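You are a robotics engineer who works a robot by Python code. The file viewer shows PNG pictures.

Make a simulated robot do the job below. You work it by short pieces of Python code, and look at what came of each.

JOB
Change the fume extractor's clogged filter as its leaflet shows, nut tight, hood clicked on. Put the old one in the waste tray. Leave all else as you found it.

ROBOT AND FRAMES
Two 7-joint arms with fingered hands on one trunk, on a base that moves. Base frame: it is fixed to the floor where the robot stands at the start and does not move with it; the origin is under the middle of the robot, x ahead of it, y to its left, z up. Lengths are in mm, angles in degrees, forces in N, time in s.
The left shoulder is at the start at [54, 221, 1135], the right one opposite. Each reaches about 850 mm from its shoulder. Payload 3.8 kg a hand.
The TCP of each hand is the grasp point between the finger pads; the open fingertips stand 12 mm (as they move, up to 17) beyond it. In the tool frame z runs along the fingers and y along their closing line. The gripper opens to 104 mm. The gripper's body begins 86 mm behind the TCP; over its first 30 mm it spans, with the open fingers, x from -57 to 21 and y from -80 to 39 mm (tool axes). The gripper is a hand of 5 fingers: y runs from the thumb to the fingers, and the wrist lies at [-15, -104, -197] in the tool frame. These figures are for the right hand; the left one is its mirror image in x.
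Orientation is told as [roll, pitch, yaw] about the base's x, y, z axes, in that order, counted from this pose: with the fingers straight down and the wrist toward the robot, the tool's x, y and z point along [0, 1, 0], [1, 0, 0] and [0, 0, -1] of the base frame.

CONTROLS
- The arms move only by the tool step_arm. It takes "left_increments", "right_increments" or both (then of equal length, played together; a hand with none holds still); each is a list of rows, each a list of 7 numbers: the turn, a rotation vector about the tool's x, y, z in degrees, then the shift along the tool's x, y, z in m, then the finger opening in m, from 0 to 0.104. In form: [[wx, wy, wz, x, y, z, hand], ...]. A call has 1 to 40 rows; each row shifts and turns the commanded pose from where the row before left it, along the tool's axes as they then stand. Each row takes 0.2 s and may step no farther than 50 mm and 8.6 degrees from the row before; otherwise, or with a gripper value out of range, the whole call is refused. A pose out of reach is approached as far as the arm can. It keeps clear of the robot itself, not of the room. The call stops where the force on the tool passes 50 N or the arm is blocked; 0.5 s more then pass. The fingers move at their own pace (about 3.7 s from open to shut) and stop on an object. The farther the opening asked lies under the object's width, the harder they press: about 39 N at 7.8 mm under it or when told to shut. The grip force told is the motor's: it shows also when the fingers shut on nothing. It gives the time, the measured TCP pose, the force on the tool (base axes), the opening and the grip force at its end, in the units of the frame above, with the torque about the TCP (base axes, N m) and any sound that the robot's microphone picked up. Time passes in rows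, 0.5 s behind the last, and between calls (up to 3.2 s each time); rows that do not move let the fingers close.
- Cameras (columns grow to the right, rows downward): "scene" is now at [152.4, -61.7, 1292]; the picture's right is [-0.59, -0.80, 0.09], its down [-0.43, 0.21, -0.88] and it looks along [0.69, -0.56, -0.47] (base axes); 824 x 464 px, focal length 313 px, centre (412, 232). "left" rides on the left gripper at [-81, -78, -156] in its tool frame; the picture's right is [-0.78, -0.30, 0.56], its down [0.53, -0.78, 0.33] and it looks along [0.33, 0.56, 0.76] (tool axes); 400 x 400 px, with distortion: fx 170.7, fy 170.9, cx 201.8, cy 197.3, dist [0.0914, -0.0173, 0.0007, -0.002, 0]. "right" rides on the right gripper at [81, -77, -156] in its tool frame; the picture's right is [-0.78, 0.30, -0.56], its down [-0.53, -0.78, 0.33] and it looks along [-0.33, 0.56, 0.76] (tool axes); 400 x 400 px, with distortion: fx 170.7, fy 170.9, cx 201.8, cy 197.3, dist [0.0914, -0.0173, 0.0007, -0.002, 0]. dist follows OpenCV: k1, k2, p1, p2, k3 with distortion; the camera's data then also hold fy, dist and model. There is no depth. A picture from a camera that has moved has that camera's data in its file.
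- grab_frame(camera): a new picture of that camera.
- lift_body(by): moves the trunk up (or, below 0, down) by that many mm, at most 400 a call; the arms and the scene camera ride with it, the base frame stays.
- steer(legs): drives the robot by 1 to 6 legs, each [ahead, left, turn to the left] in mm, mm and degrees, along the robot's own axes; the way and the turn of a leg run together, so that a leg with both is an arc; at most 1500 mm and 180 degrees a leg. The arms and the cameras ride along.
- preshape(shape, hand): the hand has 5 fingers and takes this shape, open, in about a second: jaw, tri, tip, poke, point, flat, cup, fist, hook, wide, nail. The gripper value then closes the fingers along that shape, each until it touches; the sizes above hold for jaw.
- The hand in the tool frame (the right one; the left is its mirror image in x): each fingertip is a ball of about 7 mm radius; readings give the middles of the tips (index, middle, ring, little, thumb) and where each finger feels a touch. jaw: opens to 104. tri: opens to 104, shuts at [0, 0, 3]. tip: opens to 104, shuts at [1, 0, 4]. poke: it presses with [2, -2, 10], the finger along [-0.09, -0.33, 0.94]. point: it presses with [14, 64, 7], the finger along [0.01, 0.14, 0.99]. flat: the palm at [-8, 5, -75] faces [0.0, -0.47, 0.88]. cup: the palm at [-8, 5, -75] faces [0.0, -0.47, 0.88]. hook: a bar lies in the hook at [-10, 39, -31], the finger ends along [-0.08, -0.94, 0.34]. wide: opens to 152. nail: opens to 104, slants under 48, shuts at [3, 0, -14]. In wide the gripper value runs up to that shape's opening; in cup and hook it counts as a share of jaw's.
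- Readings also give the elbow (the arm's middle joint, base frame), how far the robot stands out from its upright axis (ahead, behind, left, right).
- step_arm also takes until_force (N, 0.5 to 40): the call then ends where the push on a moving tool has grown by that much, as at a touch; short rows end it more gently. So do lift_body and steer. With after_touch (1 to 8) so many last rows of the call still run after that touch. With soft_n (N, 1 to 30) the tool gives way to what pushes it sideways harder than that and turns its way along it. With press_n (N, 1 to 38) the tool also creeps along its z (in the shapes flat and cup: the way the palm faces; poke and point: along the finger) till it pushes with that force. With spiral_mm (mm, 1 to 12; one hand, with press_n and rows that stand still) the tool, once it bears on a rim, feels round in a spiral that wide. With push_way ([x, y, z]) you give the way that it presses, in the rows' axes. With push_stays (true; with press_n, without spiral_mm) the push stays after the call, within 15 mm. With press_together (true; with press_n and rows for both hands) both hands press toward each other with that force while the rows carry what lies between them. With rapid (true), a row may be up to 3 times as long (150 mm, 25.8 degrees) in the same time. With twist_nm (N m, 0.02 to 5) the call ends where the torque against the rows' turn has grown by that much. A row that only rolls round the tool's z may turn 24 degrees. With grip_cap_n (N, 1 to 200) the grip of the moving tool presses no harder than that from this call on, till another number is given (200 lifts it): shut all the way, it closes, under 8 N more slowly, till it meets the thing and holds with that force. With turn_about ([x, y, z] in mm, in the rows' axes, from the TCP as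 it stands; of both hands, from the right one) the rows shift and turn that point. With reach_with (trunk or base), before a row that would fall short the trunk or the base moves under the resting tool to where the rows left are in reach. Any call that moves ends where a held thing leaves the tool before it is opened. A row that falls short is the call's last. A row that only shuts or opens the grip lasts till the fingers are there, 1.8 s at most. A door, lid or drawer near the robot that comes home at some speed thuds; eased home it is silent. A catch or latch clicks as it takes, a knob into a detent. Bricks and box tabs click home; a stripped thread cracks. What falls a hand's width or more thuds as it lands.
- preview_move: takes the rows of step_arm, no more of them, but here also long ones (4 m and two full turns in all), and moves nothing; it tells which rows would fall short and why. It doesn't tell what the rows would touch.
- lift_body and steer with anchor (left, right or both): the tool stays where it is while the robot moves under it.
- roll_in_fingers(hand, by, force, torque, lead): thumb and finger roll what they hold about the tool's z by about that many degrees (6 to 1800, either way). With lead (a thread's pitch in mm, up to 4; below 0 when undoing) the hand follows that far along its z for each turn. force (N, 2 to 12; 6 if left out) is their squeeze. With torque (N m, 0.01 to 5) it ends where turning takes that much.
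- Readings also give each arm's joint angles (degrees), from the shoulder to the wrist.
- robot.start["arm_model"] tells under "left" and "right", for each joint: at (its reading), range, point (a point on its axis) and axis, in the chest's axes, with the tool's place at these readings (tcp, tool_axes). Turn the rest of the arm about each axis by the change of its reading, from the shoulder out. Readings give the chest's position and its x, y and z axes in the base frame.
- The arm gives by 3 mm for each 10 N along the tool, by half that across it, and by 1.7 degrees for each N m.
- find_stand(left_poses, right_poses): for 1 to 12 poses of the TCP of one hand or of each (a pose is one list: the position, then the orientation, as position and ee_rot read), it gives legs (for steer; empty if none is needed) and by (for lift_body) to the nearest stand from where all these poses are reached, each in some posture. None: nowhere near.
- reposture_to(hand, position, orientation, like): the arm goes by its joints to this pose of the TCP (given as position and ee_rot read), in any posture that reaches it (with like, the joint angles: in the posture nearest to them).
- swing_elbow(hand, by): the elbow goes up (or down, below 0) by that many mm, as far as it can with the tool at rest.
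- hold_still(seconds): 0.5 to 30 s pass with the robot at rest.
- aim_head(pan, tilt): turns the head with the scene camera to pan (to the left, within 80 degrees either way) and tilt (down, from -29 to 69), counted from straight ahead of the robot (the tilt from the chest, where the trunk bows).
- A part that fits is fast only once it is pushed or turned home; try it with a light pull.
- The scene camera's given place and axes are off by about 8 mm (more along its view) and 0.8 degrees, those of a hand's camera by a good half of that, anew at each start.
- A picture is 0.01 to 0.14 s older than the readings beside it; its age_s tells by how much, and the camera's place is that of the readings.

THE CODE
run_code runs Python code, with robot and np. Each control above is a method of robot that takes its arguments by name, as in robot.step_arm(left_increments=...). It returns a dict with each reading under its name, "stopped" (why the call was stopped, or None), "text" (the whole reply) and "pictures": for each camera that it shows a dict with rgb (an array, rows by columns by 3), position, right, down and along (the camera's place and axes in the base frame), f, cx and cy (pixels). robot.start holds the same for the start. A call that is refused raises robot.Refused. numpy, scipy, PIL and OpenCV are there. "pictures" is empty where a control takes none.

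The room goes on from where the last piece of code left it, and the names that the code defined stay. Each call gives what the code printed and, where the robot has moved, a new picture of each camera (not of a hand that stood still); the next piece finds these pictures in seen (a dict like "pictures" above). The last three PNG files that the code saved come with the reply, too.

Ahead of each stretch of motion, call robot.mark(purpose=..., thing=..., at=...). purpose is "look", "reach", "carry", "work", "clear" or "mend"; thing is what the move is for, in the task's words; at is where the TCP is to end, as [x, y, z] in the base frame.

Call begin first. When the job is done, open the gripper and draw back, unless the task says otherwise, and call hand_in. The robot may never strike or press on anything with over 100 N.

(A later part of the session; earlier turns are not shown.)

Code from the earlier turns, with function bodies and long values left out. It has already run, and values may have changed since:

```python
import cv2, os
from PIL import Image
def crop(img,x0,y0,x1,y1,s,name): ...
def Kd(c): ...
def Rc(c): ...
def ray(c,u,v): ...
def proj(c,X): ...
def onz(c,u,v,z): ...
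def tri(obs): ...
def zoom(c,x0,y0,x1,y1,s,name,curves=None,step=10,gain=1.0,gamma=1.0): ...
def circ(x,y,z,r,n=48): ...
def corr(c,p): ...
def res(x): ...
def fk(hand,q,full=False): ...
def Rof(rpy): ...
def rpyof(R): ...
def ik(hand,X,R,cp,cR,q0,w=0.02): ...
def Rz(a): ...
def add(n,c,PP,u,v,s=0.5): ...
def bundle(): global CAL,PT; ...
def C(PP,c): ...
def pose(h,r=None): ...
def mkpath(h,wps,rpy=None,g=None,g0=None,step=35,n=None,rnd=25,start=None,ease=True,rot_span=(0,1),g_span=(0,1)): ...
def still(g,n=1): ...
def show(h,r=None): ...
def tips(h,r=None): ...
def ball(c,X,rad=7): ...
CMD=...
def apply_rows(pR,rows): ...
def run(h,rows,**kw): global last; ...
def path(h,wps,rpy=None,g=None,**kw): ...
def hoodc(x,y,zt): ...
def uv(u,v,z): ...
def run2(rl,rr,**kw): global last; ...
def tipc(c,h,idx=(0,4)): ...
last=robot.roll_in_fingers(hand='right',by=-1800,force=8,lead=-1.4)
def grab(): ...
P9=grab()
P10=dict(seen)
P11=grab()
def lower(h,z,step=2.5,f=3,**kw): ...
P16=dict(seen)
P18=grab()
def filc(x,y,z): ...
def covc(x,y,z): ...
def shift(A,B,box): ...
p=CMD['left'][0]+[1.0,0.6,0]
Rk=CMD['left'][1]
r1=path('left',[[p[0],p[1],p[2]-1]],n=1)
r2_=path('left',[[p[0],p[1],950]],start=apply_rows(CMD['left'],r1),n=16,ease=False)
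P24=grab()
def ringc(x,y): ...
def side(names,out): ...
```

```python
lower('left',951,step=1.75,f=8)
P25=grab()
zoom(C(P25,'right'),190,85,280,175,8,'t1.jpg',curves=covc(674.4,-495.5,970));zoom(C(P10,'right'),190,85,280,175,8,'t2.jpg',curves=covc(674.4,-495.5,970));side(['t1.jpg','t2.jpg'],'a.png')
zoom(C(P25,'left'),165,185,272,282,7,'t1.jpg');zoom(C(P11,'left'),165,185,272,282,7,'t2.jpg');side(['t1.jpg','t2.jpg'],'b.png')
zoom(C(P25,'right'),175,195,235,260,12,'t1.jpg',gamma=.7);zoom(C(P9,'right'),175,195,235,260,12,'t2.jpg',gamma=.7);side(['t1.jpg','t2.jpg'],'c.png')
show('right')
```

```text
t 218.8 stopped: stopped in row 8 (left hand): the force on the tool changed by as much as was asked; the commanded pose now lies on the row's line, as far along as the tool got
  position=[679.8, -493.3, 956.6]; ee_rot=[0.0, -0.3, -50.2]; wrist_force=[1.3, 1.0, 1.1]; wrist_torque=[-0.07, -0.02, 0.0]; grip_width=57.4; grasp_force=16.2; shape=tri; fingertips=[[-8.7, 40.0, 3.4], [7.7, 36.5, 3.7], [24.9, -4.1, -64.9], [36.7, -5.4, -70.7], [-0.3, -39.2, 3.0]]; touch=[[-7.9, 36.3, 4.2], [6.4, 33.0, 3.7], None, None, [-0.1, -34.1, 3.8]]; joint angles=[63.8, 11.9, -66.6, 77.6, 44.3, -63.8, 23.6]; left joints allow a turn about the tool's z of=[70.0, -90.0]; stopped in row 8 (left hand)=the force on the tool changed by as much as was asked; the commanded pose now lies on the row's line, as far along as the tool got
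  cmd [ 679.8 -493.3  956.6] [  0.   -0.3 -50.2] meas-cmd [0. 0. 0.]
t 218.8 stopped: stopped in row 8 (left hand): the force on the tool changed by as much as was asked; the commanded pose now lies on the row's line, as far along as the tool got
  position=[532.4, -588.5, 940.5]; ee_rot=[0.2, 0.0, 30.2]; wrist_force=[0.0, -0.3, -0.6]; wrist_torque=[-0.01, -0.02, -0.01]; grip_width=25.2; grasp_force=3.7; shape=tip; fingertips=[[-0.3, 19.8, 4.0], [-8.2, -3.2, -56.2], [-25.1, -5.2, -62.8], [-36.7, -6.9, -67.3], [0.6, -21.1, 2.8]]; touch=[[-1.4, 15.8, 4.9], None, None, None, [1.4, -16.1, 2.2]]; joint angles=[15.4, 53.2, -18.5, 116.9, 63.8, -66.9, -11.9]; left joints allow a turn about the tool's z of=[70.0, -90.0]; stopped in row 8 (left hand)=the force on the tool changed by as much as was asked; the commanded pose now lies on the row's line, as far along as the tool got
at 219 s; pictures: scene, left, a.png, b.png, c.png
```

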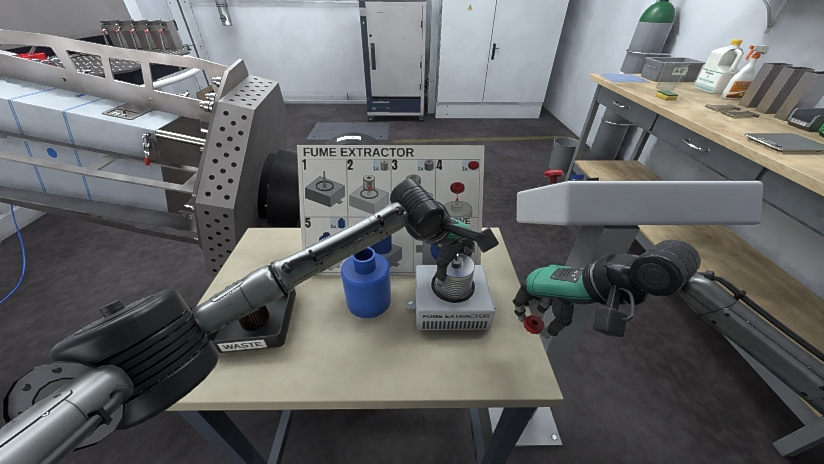

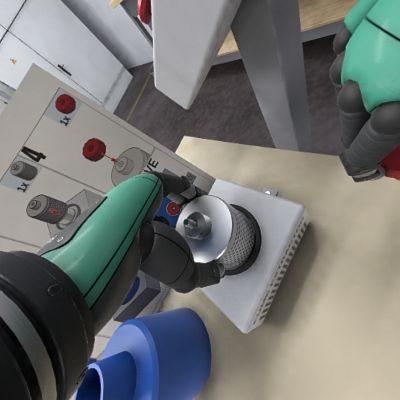

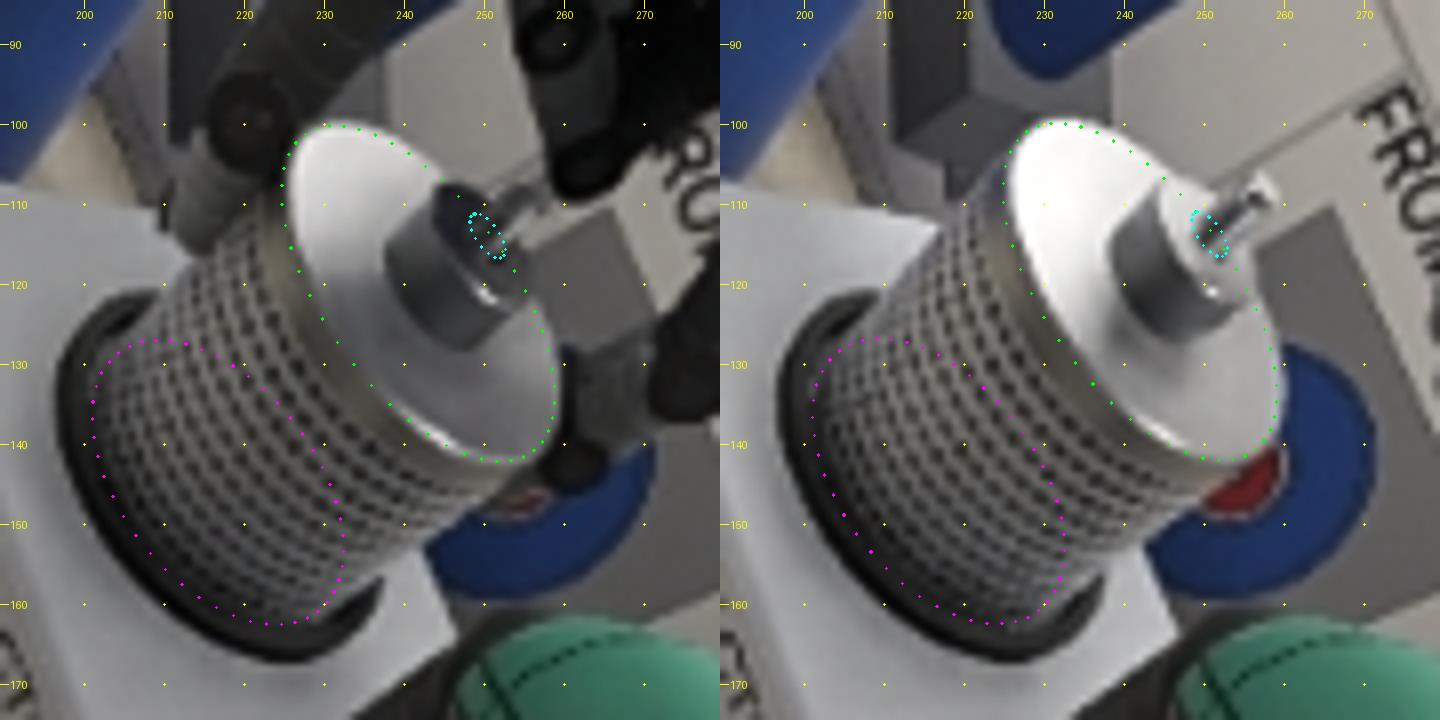

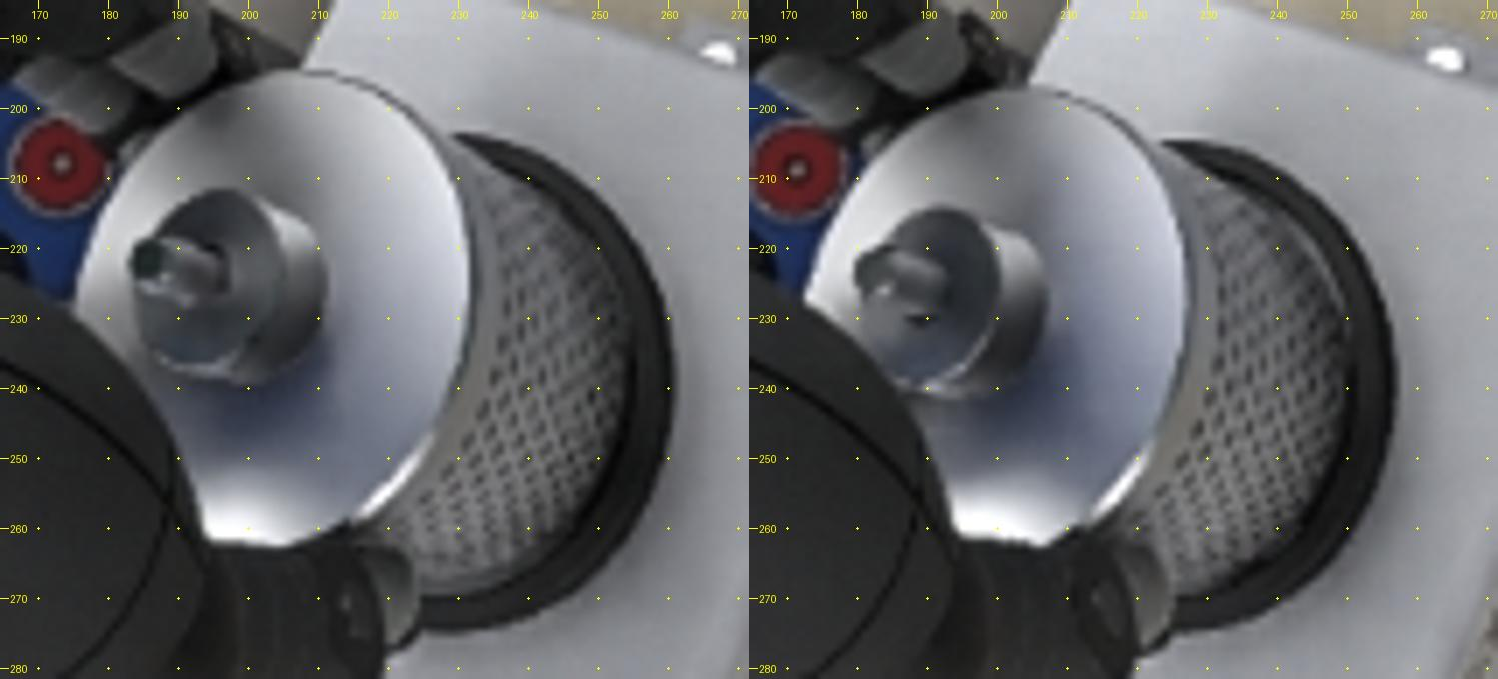

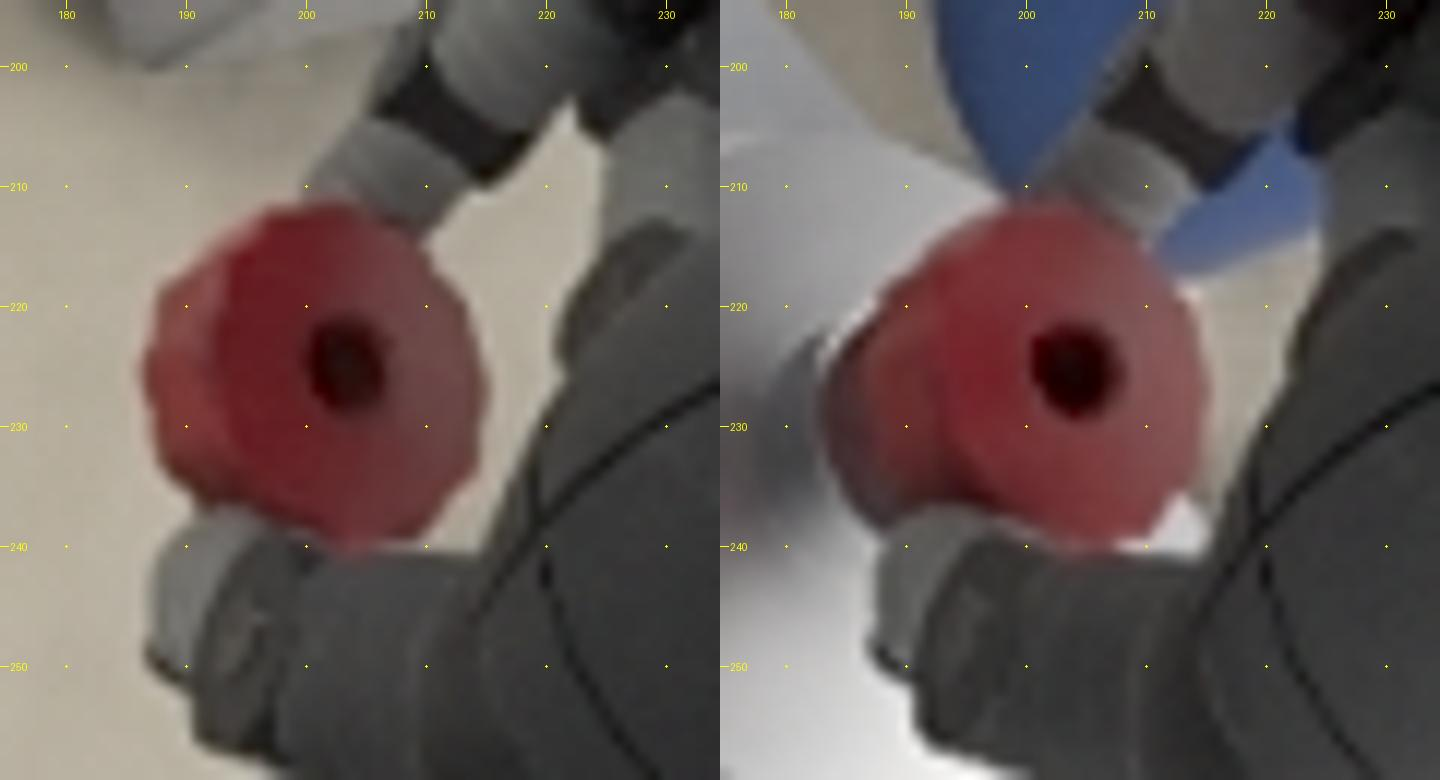

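```python
CMD['left']=(np.array([679.0,-493.8,956.4]),Rof([0,-0.2,-50.22]))
CMD['right']=(np.array([532.3,-589,940.4]),Rof([0.18,0,30.18]))
p=CMD['left'][0]
LW=uv(785,-88,1015)
robot.mark(purpose='clear',thing='filter cover',at=LW.tolist())
run('left',still(88,1))
rl=path('left',[[p[0],p[1],1030],uv(783,-150,1024),LW],g=66,step=26,rnd=25,g_span=(0.5,1))
NT=[675.0,-496.6]
rr=still(0,6)+path('right',[uv(680,-420,1020),[*NT,1040],[*NT,1016]],[0.6,-1.2,55],step=22,rnd=30)
N=max(len(rl),len(rr))
pv=robot.preview_move(left_increments=rl+still(66,N-len(rl)),right_increments=rr+still(0,N-len(rr)))['text'];print(pv,len(rl),len(rr))
if 'every row is in reach' in pv and last['left_grip_width']>82:
    robot.mark(purpose='carry',thing='nut',at=[*NT,1001])
    run2(rl,rr)
P26=grab()
def nutc(x,y,z): return [circ(x,y,z,15.6),circ(x,y,z-13,15.6),circ(674.6,-495.4,995,4,12),circ(674.6,-495.4,970,35.3)]
zoom(C(P26,'left'),255,30,350,135,11,'a.png',curves=nutc(674.6,-495.4,1018))
zoom(C(P26,'right'),150,190,240,280,11,'b.png',curves=nutc(674.6,-495.4,1018))
zoom(C(P26,'scene'),425,222,490,290,14,'c.png',curves=nutc(674.6,-495.4,1018))
```

```text
t 220.5 stopped: None
  position=[677.8, -493.8, 955.8]; ee_rot=[-0.1, -0.1, -50.1]; wrist_force=[0.6, 0.6, 0.2]; mean force=[0.42, 0.27, 0.68]; wrist_torque=[-0.02, -0.02, 0.02]; grip_width=87.8; grasp_force=0.1; shape=tri; fingertips=[[-9.0, 51.2, 4.9], [9.6, 51.2, 3.9], [24.7, -5.8, -56.8], [36.8, -6.5, -62.9], [0.5, -51.6, 3.0]]; joint angles=[63.8, 11.8, -66.7, 77.6, 44.2, -63.9, 23.8]; left joints allow a turn about the tool's z of=[70.0, -90.0]
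  cmd [ 679.  -493.8  956.4] [  0.   -0.2 -50.2] meas-cmd [-1.2  0.  -0.6]
every row is in reach
left fingertips at the last pose, as now bent (base frame): [[764.0, -324.0, 1009.0], [778.0, -313.0, 1010.0], [754.0, -258.0, 1071.0], [763.0, -250.0, 1077.0], [705.0, -239.0, 1011.0]]
right fingertips at the last pose, as now bent (base frame): [[686.0, -480.0, 1013.0], [679.0, -504.0, 1073.0], [692.0, -516.0, 1080.0], [700.0, -524.0, 1084.0], [662.0, -513.0, 1013.0]] 14 19
t 224.8 stopped: None
  position=[738.8, -277.6, 1014.3]; ee_rot=[0.0, -0.1, -50.1]; wrist_force=[0.1, 0.3, 0.7]; wrist_torque=[0.02, -0.02, 0.02]; grip_width=68.0; grasp_force=0.0; shape=tri; fingertips=[[-8.8, 39.8, 3.7], [9.2, 40.1, 4.2], [24.3, -7.1, -55.3], [36.3, -8.3, -62.2], [0.9, -40.7, 3.3]]; joint angles=[59.6, 43.0, -51.9, 94.4, 63.9, -67.5, 4.6]; left joints allow a turn about the tool's z of=[90.0, -160.0]; right joints allow a turn about the tool's z of=[190.0, -60.0]
  cmd [ 738.9 -279.2 1015. ] [  0.   -0.2 -50.2] meas-cmd [-0.1  1.6 -0.7]
t 224.8 stopped: None
  position=[675.3, -496.6, 1016.2]; ee_rot=[0.7, -1.1, 55.2]; wrist_force=[0.6, 0.7, -0.5]; wrist_torque=[-0.06, 0.0, 0.02]; grip_width=24.5; grasp_force=9.6; shape=tip; fingertips=[[-0.3, 19.8, 4.0], [-7.9, -2.7, -58.5], [-25.0, -3.9, -65.3], [-36.6, -6.0, -71.1], [1.0, -20.5, 3.3]]; touch=[[-0.7, 16.6, 4.0], None, None, None, [2.3, -14.4, 2.4]]; joint angles=[55.0, 24.9, -36.2, 80.7, 70.7, -82.6, -35.7]; left joints allow a turn about the tool's z of=[90.0, -160.0]; right joints allow a turn about the tool's z of=[190.0, -60.0]
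  cmd [ 675.  -496.6 1016. ] [ 0.6 -1.2 55. ] meas-cmd [0.3 0.  0.2]
at 225 s; pictures: scene, right, left, a.png, b.png, c.png
```

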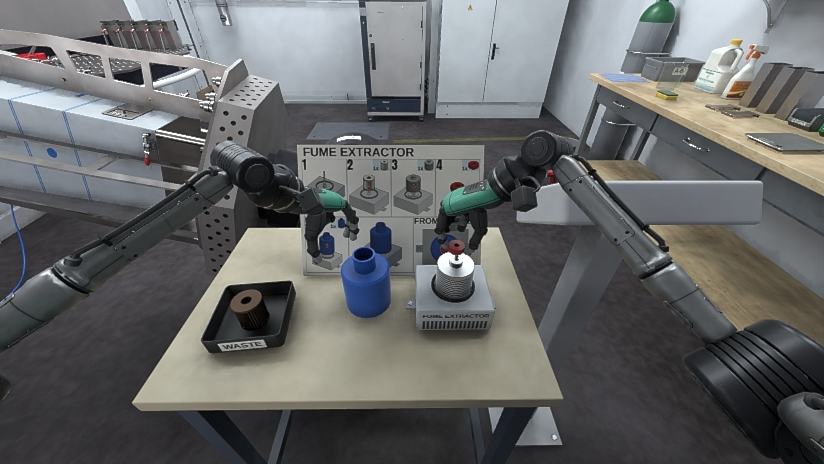

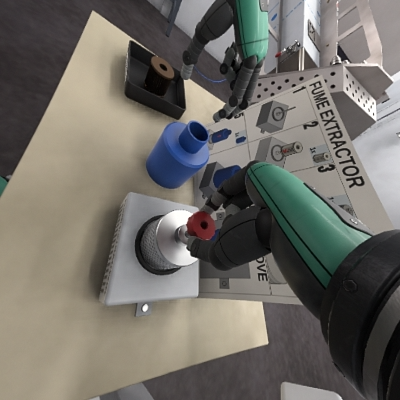

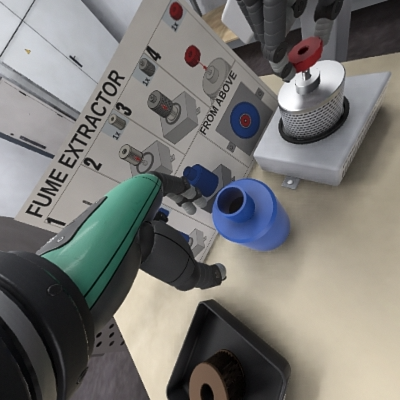

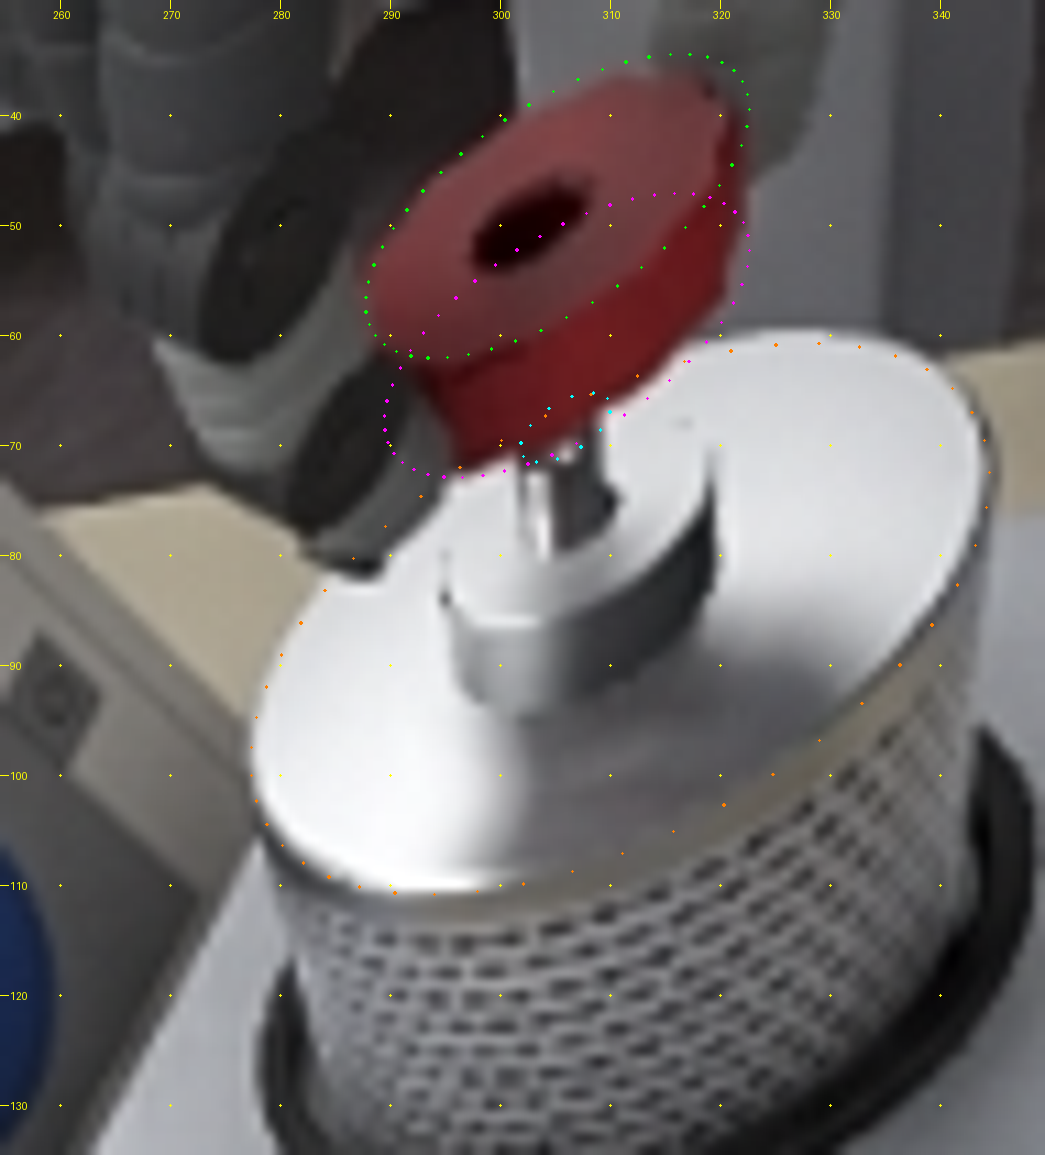

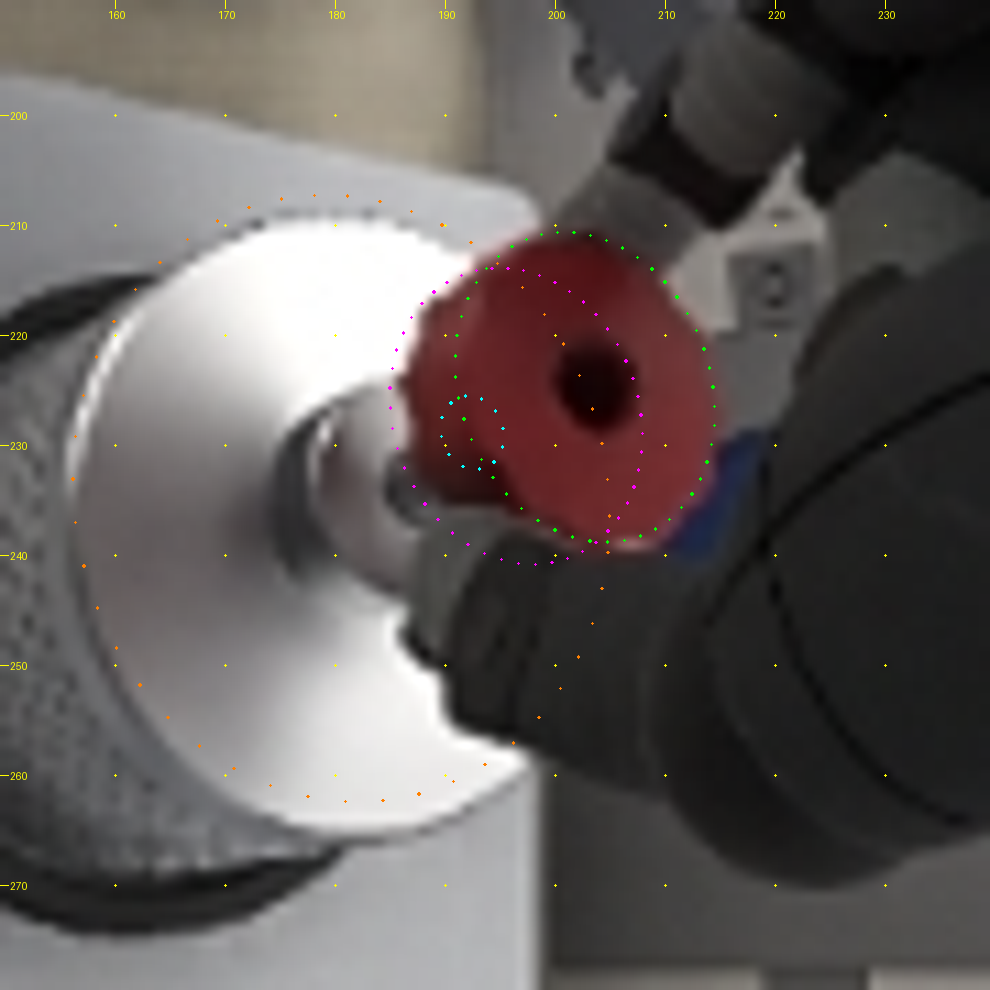

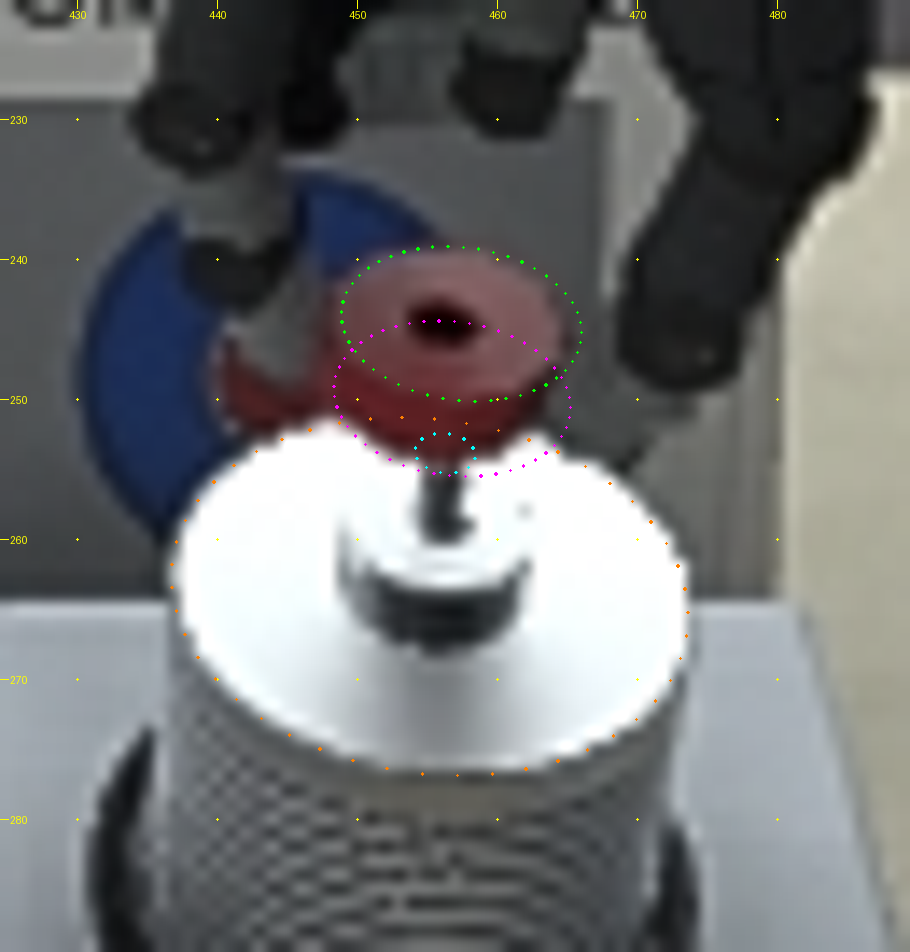

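```python
np.set_printoptions(precision=2)
cl,cr,cs=C(P26,'left'),C(P26,'right'),C(P26,'scene')
Nn=tri([(cl,302.8,50),(cr,203.6,224.5),(cs,456,244.5)]);print(Nn)
Sb=tri([(cl,305.7,76.3),(cr,187.6,233.8),(cs,455.9,258.3)]);print(Sb)
print(tri([(cl,302.8,50),(cs,456,244.5)]),tri([(cl,305.7,76.3),(cs,455.9,258.3)]))
print([proj(c,[674.6,-495.4,984.5])[0] for c in (cl,cr,cs)])
# register every camera on the stud's foot, then triangulate the nut again
d=[proj(c,Sb[0])[0]-np.array(o) for c,o in ((cl,(305.7,76.3)),(cr,(187.6,233.8)),(cs,(455.9,258.3)))]
N2=tri([(cl,*(np.array((302.8,50))+d[0])),(cr,*(np.array((203.6,224.5))+d[1])),(cs,*(np.array((456,244.5))+d[2]))]);print(N2)
X=onz(cl,302.8,50,Nn[0][2]);zoom(cl,275,28,330,85,18,'a.png',curves=nutc(*X)[:2],gamma=.6)
X=onz(cr,203.6,224.5,Nn[0][2]);zoom(cr,178,203,222,248,22,'b.png',curves=nutc(*X)[:2],gamma=.6)
X=onz(cs,456,244.5,Nn[0][2]);zoom(cs,440,232,472,264,30,'c.png',curves=nutc(*X)[:2],gamma=.6)
np.set_printoptions(precision=1)
```

```text
(array([ 676.21, -494.68, 1016.92]), [0.6, 0.9, 1.3])
(array([ 675.83, -497.88,  981.78]), [0.8, 1.3, 1.4])
(array([ 675.31, -492.93, 1018.42]), [0.3, 0.3]) (array([ 675.38, -496.23,  983.52]), [0.6, 0.6])
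[array([306.51,  76.32]), array([188.14, 230.66]), array([455.79, 257.99])]
(array([ 676.14, -494.73, 1017.02]), [0.5, 0.7, 0.2])
at 225 s; pictures: a.png, b.png, c.png
```

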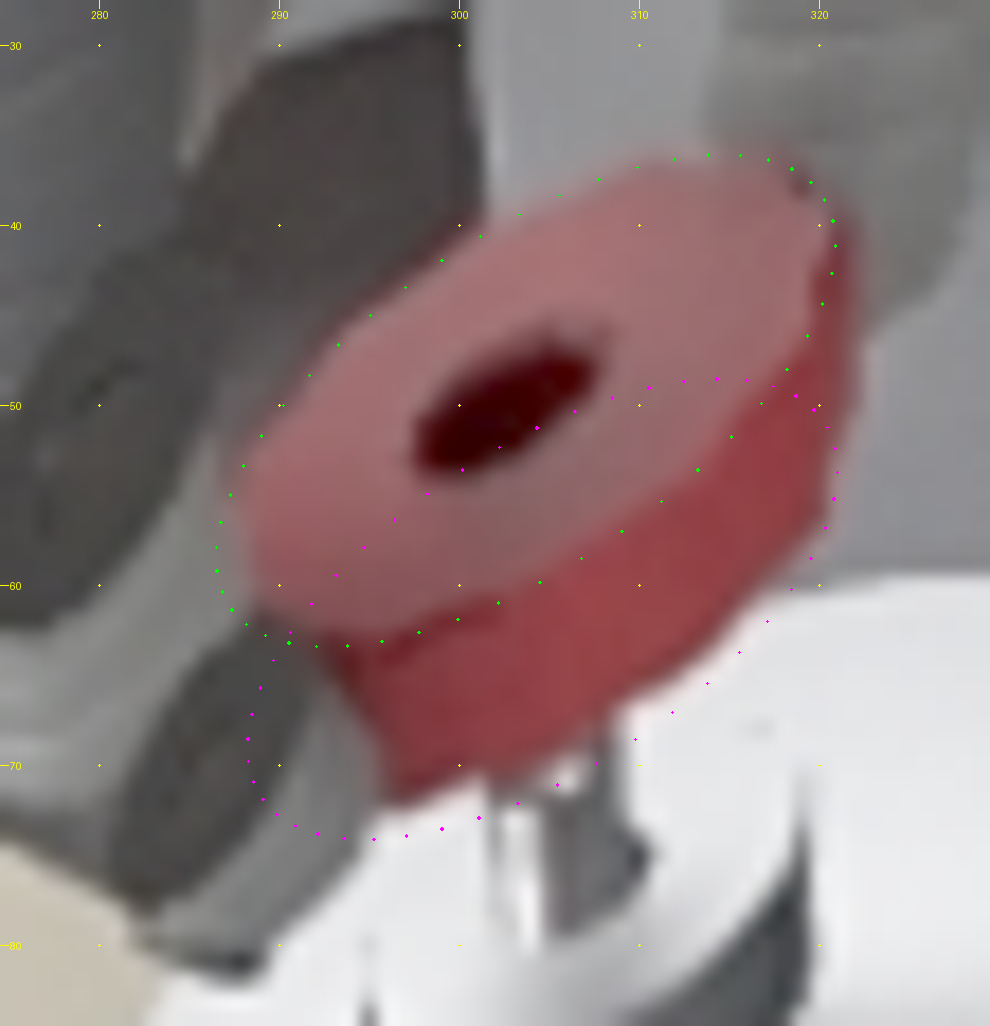

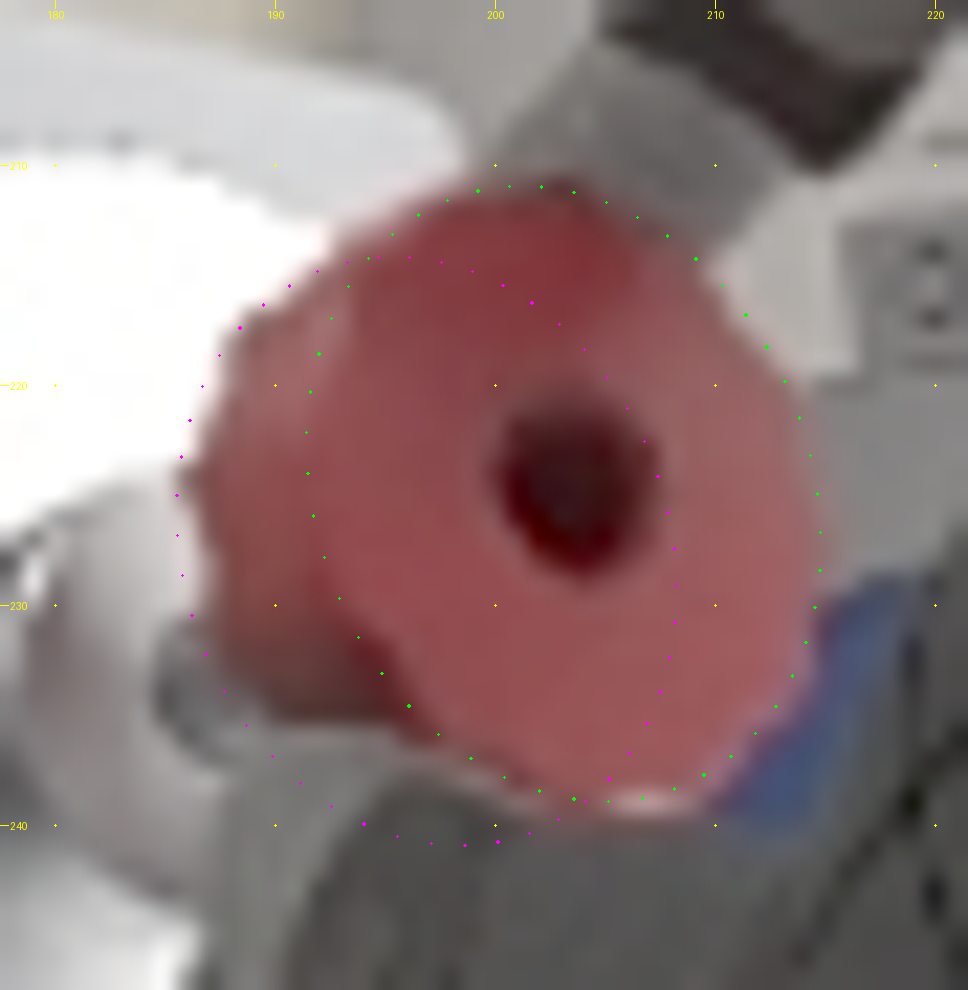

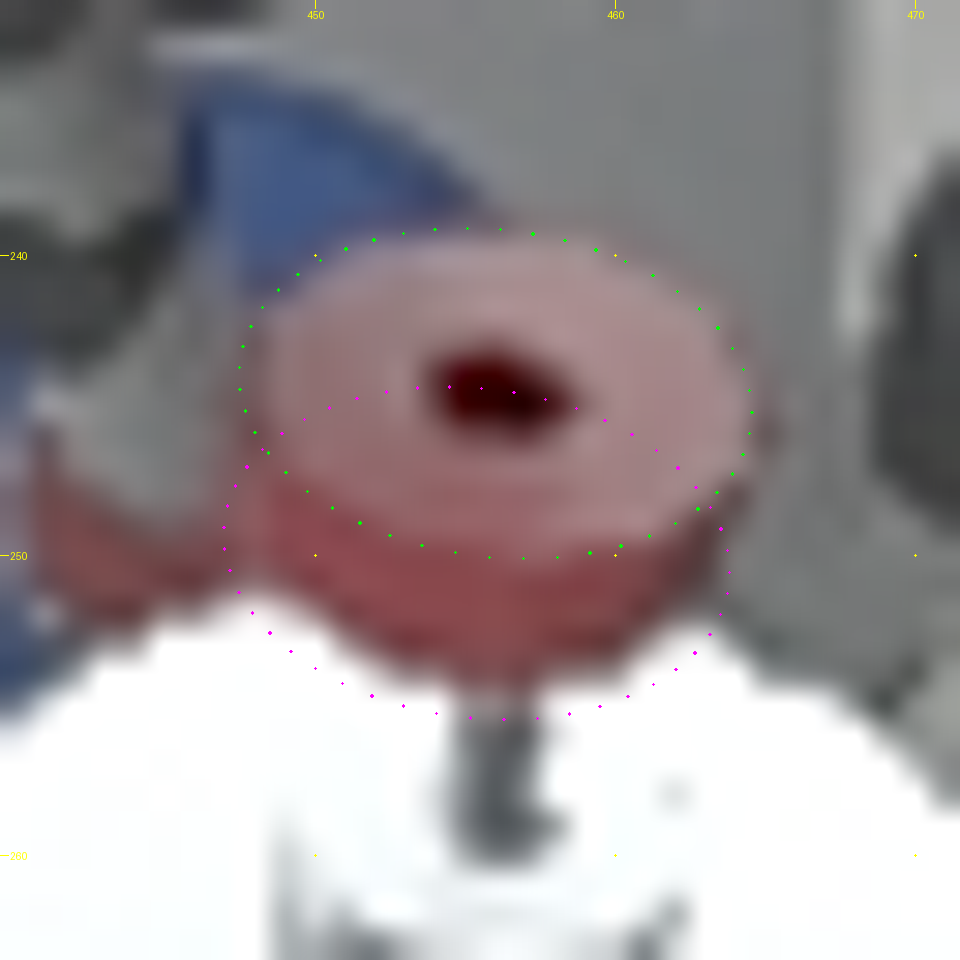

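```python
p=CMD['right'][0]+[-0.3,-2.8,0];Rk=CMD['right'][1]
r1=path('right',[[p[0],p[1],p[2]-4]],n=2,ease=False)
r2_=path('right',[[p[0],p[1],995]],start=apply_rows(CMD['right'],r1),n=12,ease=False)
run('right',r1+r2_,until_force=3)
if last['stopped']: CMD['right']=(np.array([p[0],p[1],pose('right')[0][2]]),Rk)
P27=grab()
zt=pose('right')[0][2]+2
zoom(C(P27,'left'),270,35,350,115,13,'a.png',curves=nutc(675,-495.8,zt),gamma=.7)
zoom(C(P27,'right'),160,195,230,270,13,'b.png',curves=nutc(675,-495.8,zt),gamma=.7)
zoom(C(P27,'scene'),432,232,480,282,20,'c.png',curves=nutc(675,-495.8,zt),gamma=.7)
```

```text
t 228.1 stopped: stopped in row 14 (right hand): the force on the tool changed by as much as was asked; the commanded pose now lies on the row's line, as far along as the tool got
  position=[674.9, -498.0, 1000.5]; ee_rot=[0.7, -1.0, 55.0]; wrist_force=[0.7, 0.2, 1.4]; wrist_torque=[0.0, 0.03, 0.02]; grip_width=27.0; grasp_force=8.1; shape=tip; fingertips=[[-0.3, 19.8, 4.0], [-7.9, -2.7, -58.5], [-25.0, -3.9, -65.3], [-36.6, -6.0, -71.1], [0.1, -20.6, 2.4]]; touch=[[0.1, 14.6, 4.1], None, None, None, [1.0, -16.1, 3.1]]; joint angles=[53.4, 25.0, -36.3, 80.3, 70.3, -81.1, -37.0]; right joints allow a turn about the tool's z of=[120.0, -60.0]; stopped in row 14 (right hand)=the force on the tool changed by as much as was asked; the commanded pose now lies on the row's line, as far along as the tool got
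  cmd [ 674.9 -498.  1000.5] [ 0.7 -1.  55. ] meas-cmd [0. 0. 0.]
at 228 s; pictures: scene, right, a.png, b.png, c.png
```

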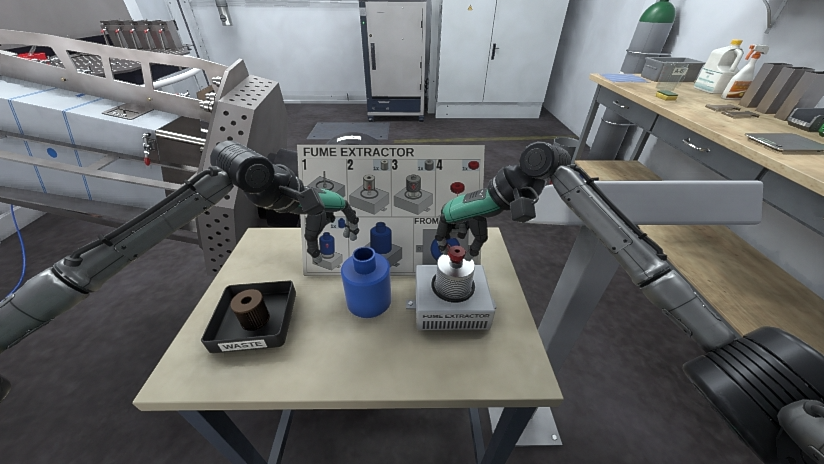

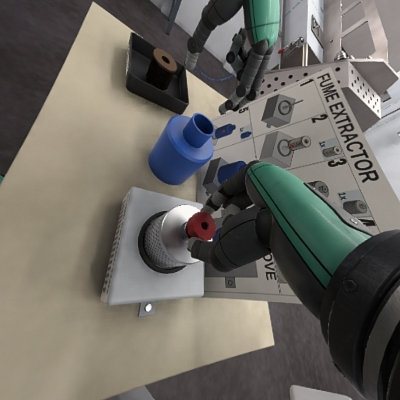

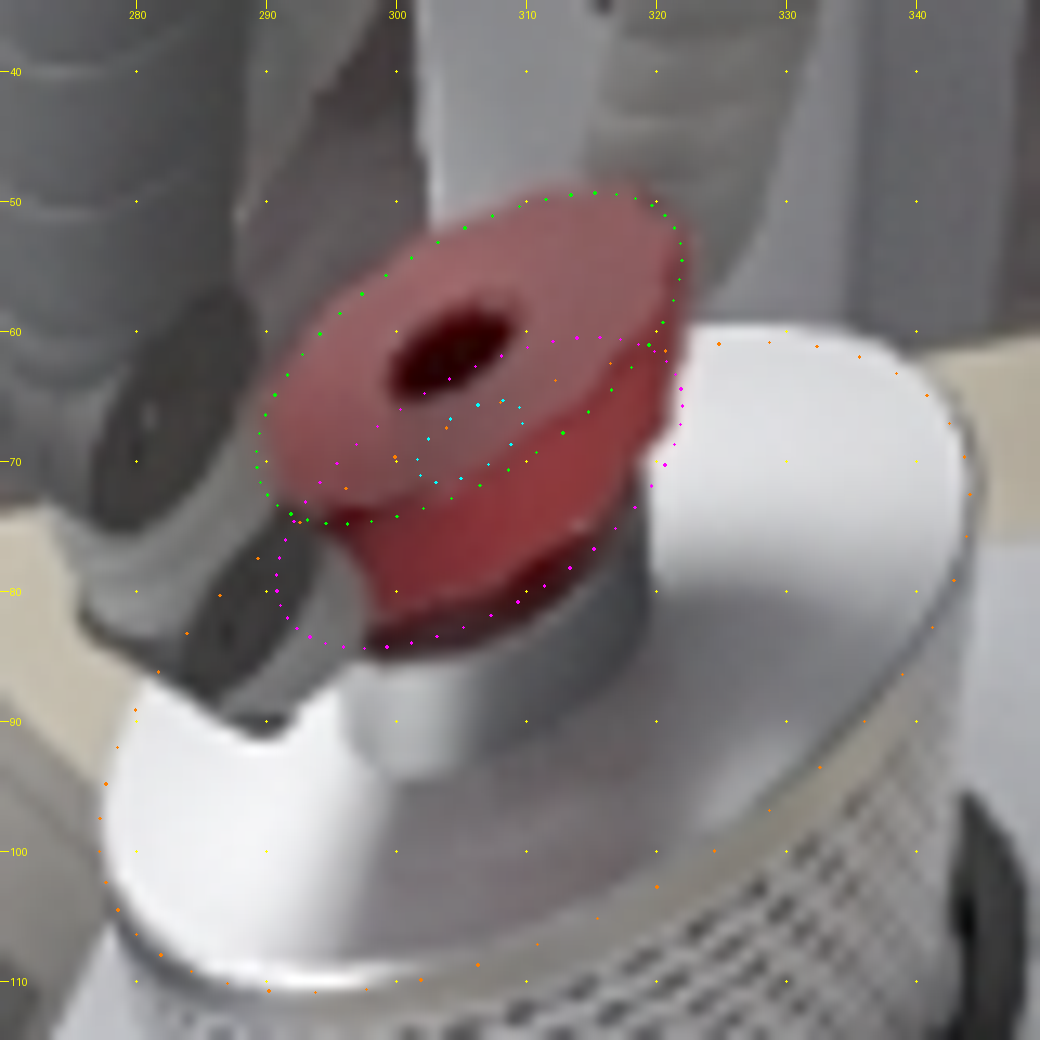

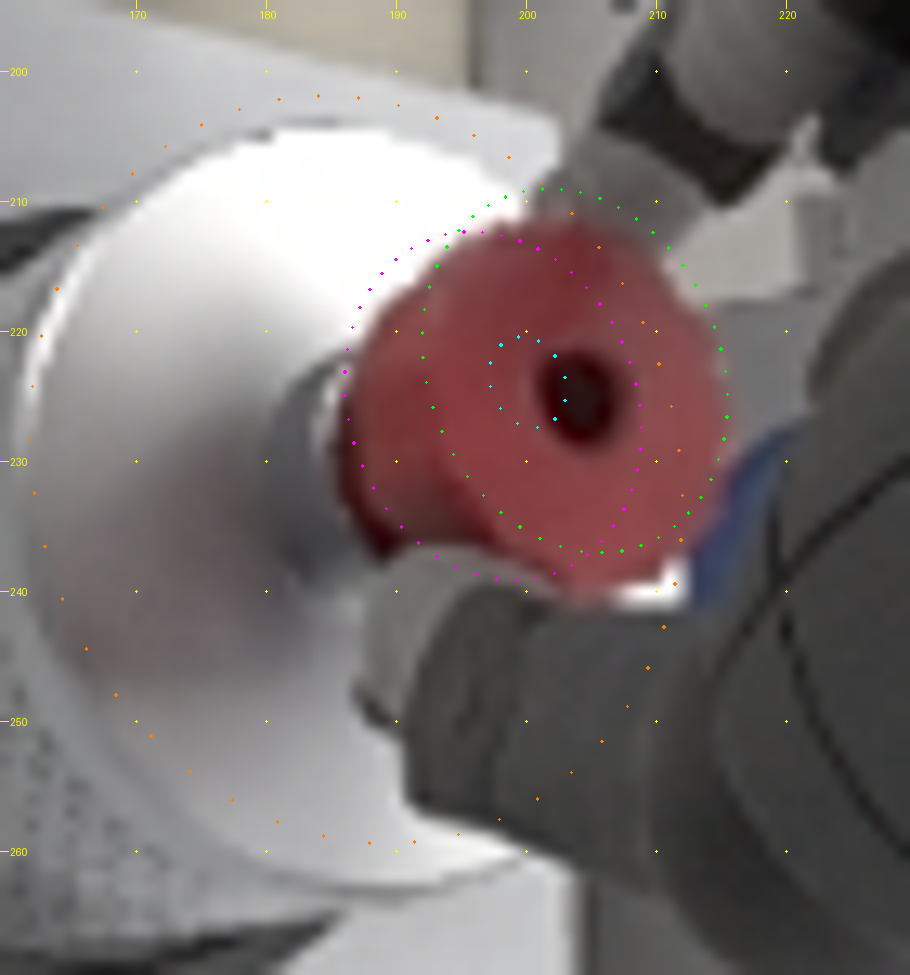

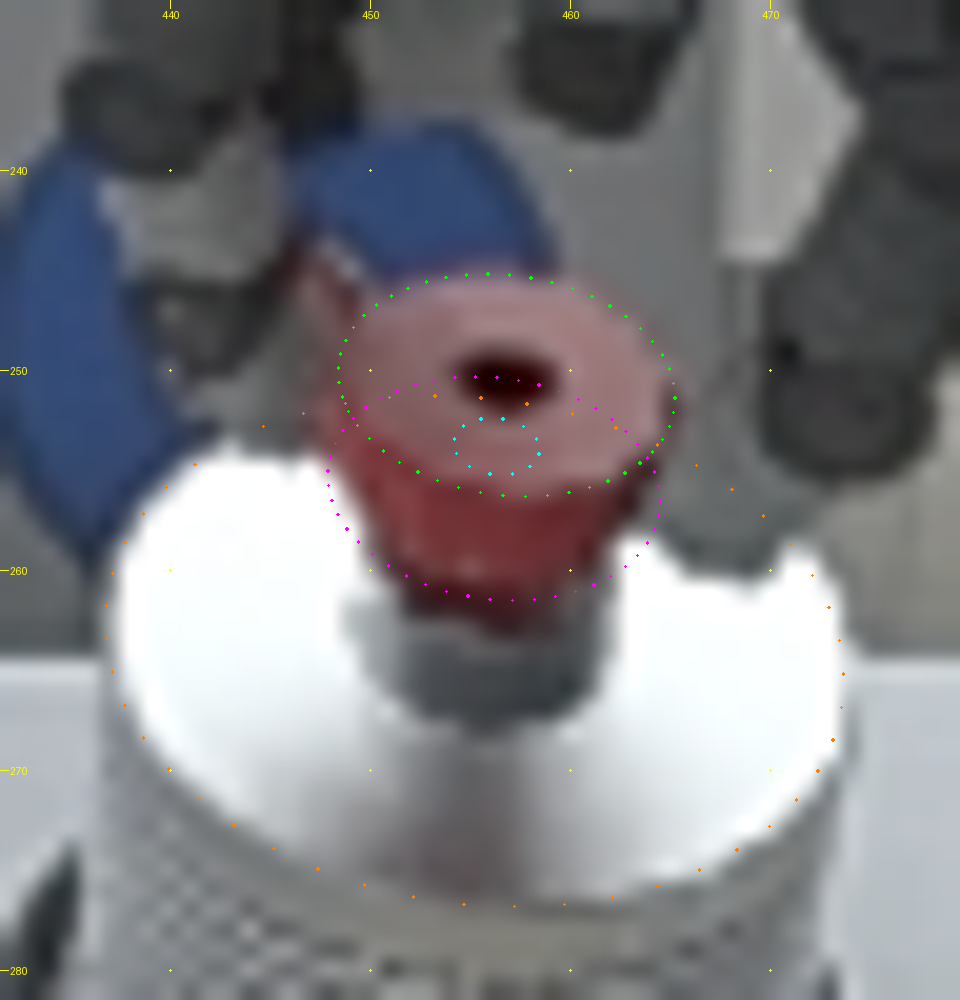

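```python
robot.mark(purpose='work',thing='nut',at=[675,-498,996])
last=robot.roll_in_fingers(hand='right',by=360,force=10,lead=1.4,torque=0.3);show('right')
P28=grab()
zoom(C(P28,'left'),270,35,350,115,13,'a.png',curves=nutc(675,-495.8,zt),gamma=.7)
zoom(C(P28,'right'),160,195,230,270,13,'b.png',curves=nutc(675,-495.8,zt),gamma=.7)
```

```text
t 248.6 stopped: None
  position=[674.6, -498.7, 998.9]; ee_rot=[0.7, -1.0, 55.0]; wrist_force=[-0.1, -1.1, 0.8]; wrist_torque=[0.01, -0.02, 0.02]; grip_width=31.7; grasp_force=0.1; shape=tip; fingertips=[[5.8, 23.1, 3.9], [-7.9, -2.3, -51.2], [-24.8, -4.3, -59.0], [-37.1, -6.1, -65.4], [-6.6, -24.2, 3.3]]; joint angles=[53.2, 25.1, -36.3, 80.3, 70.3, -81.0, -37.0]; fingers rolled=363.0; strokes=10
at 249 s; pictures: scene, right, a.png, b.png
```

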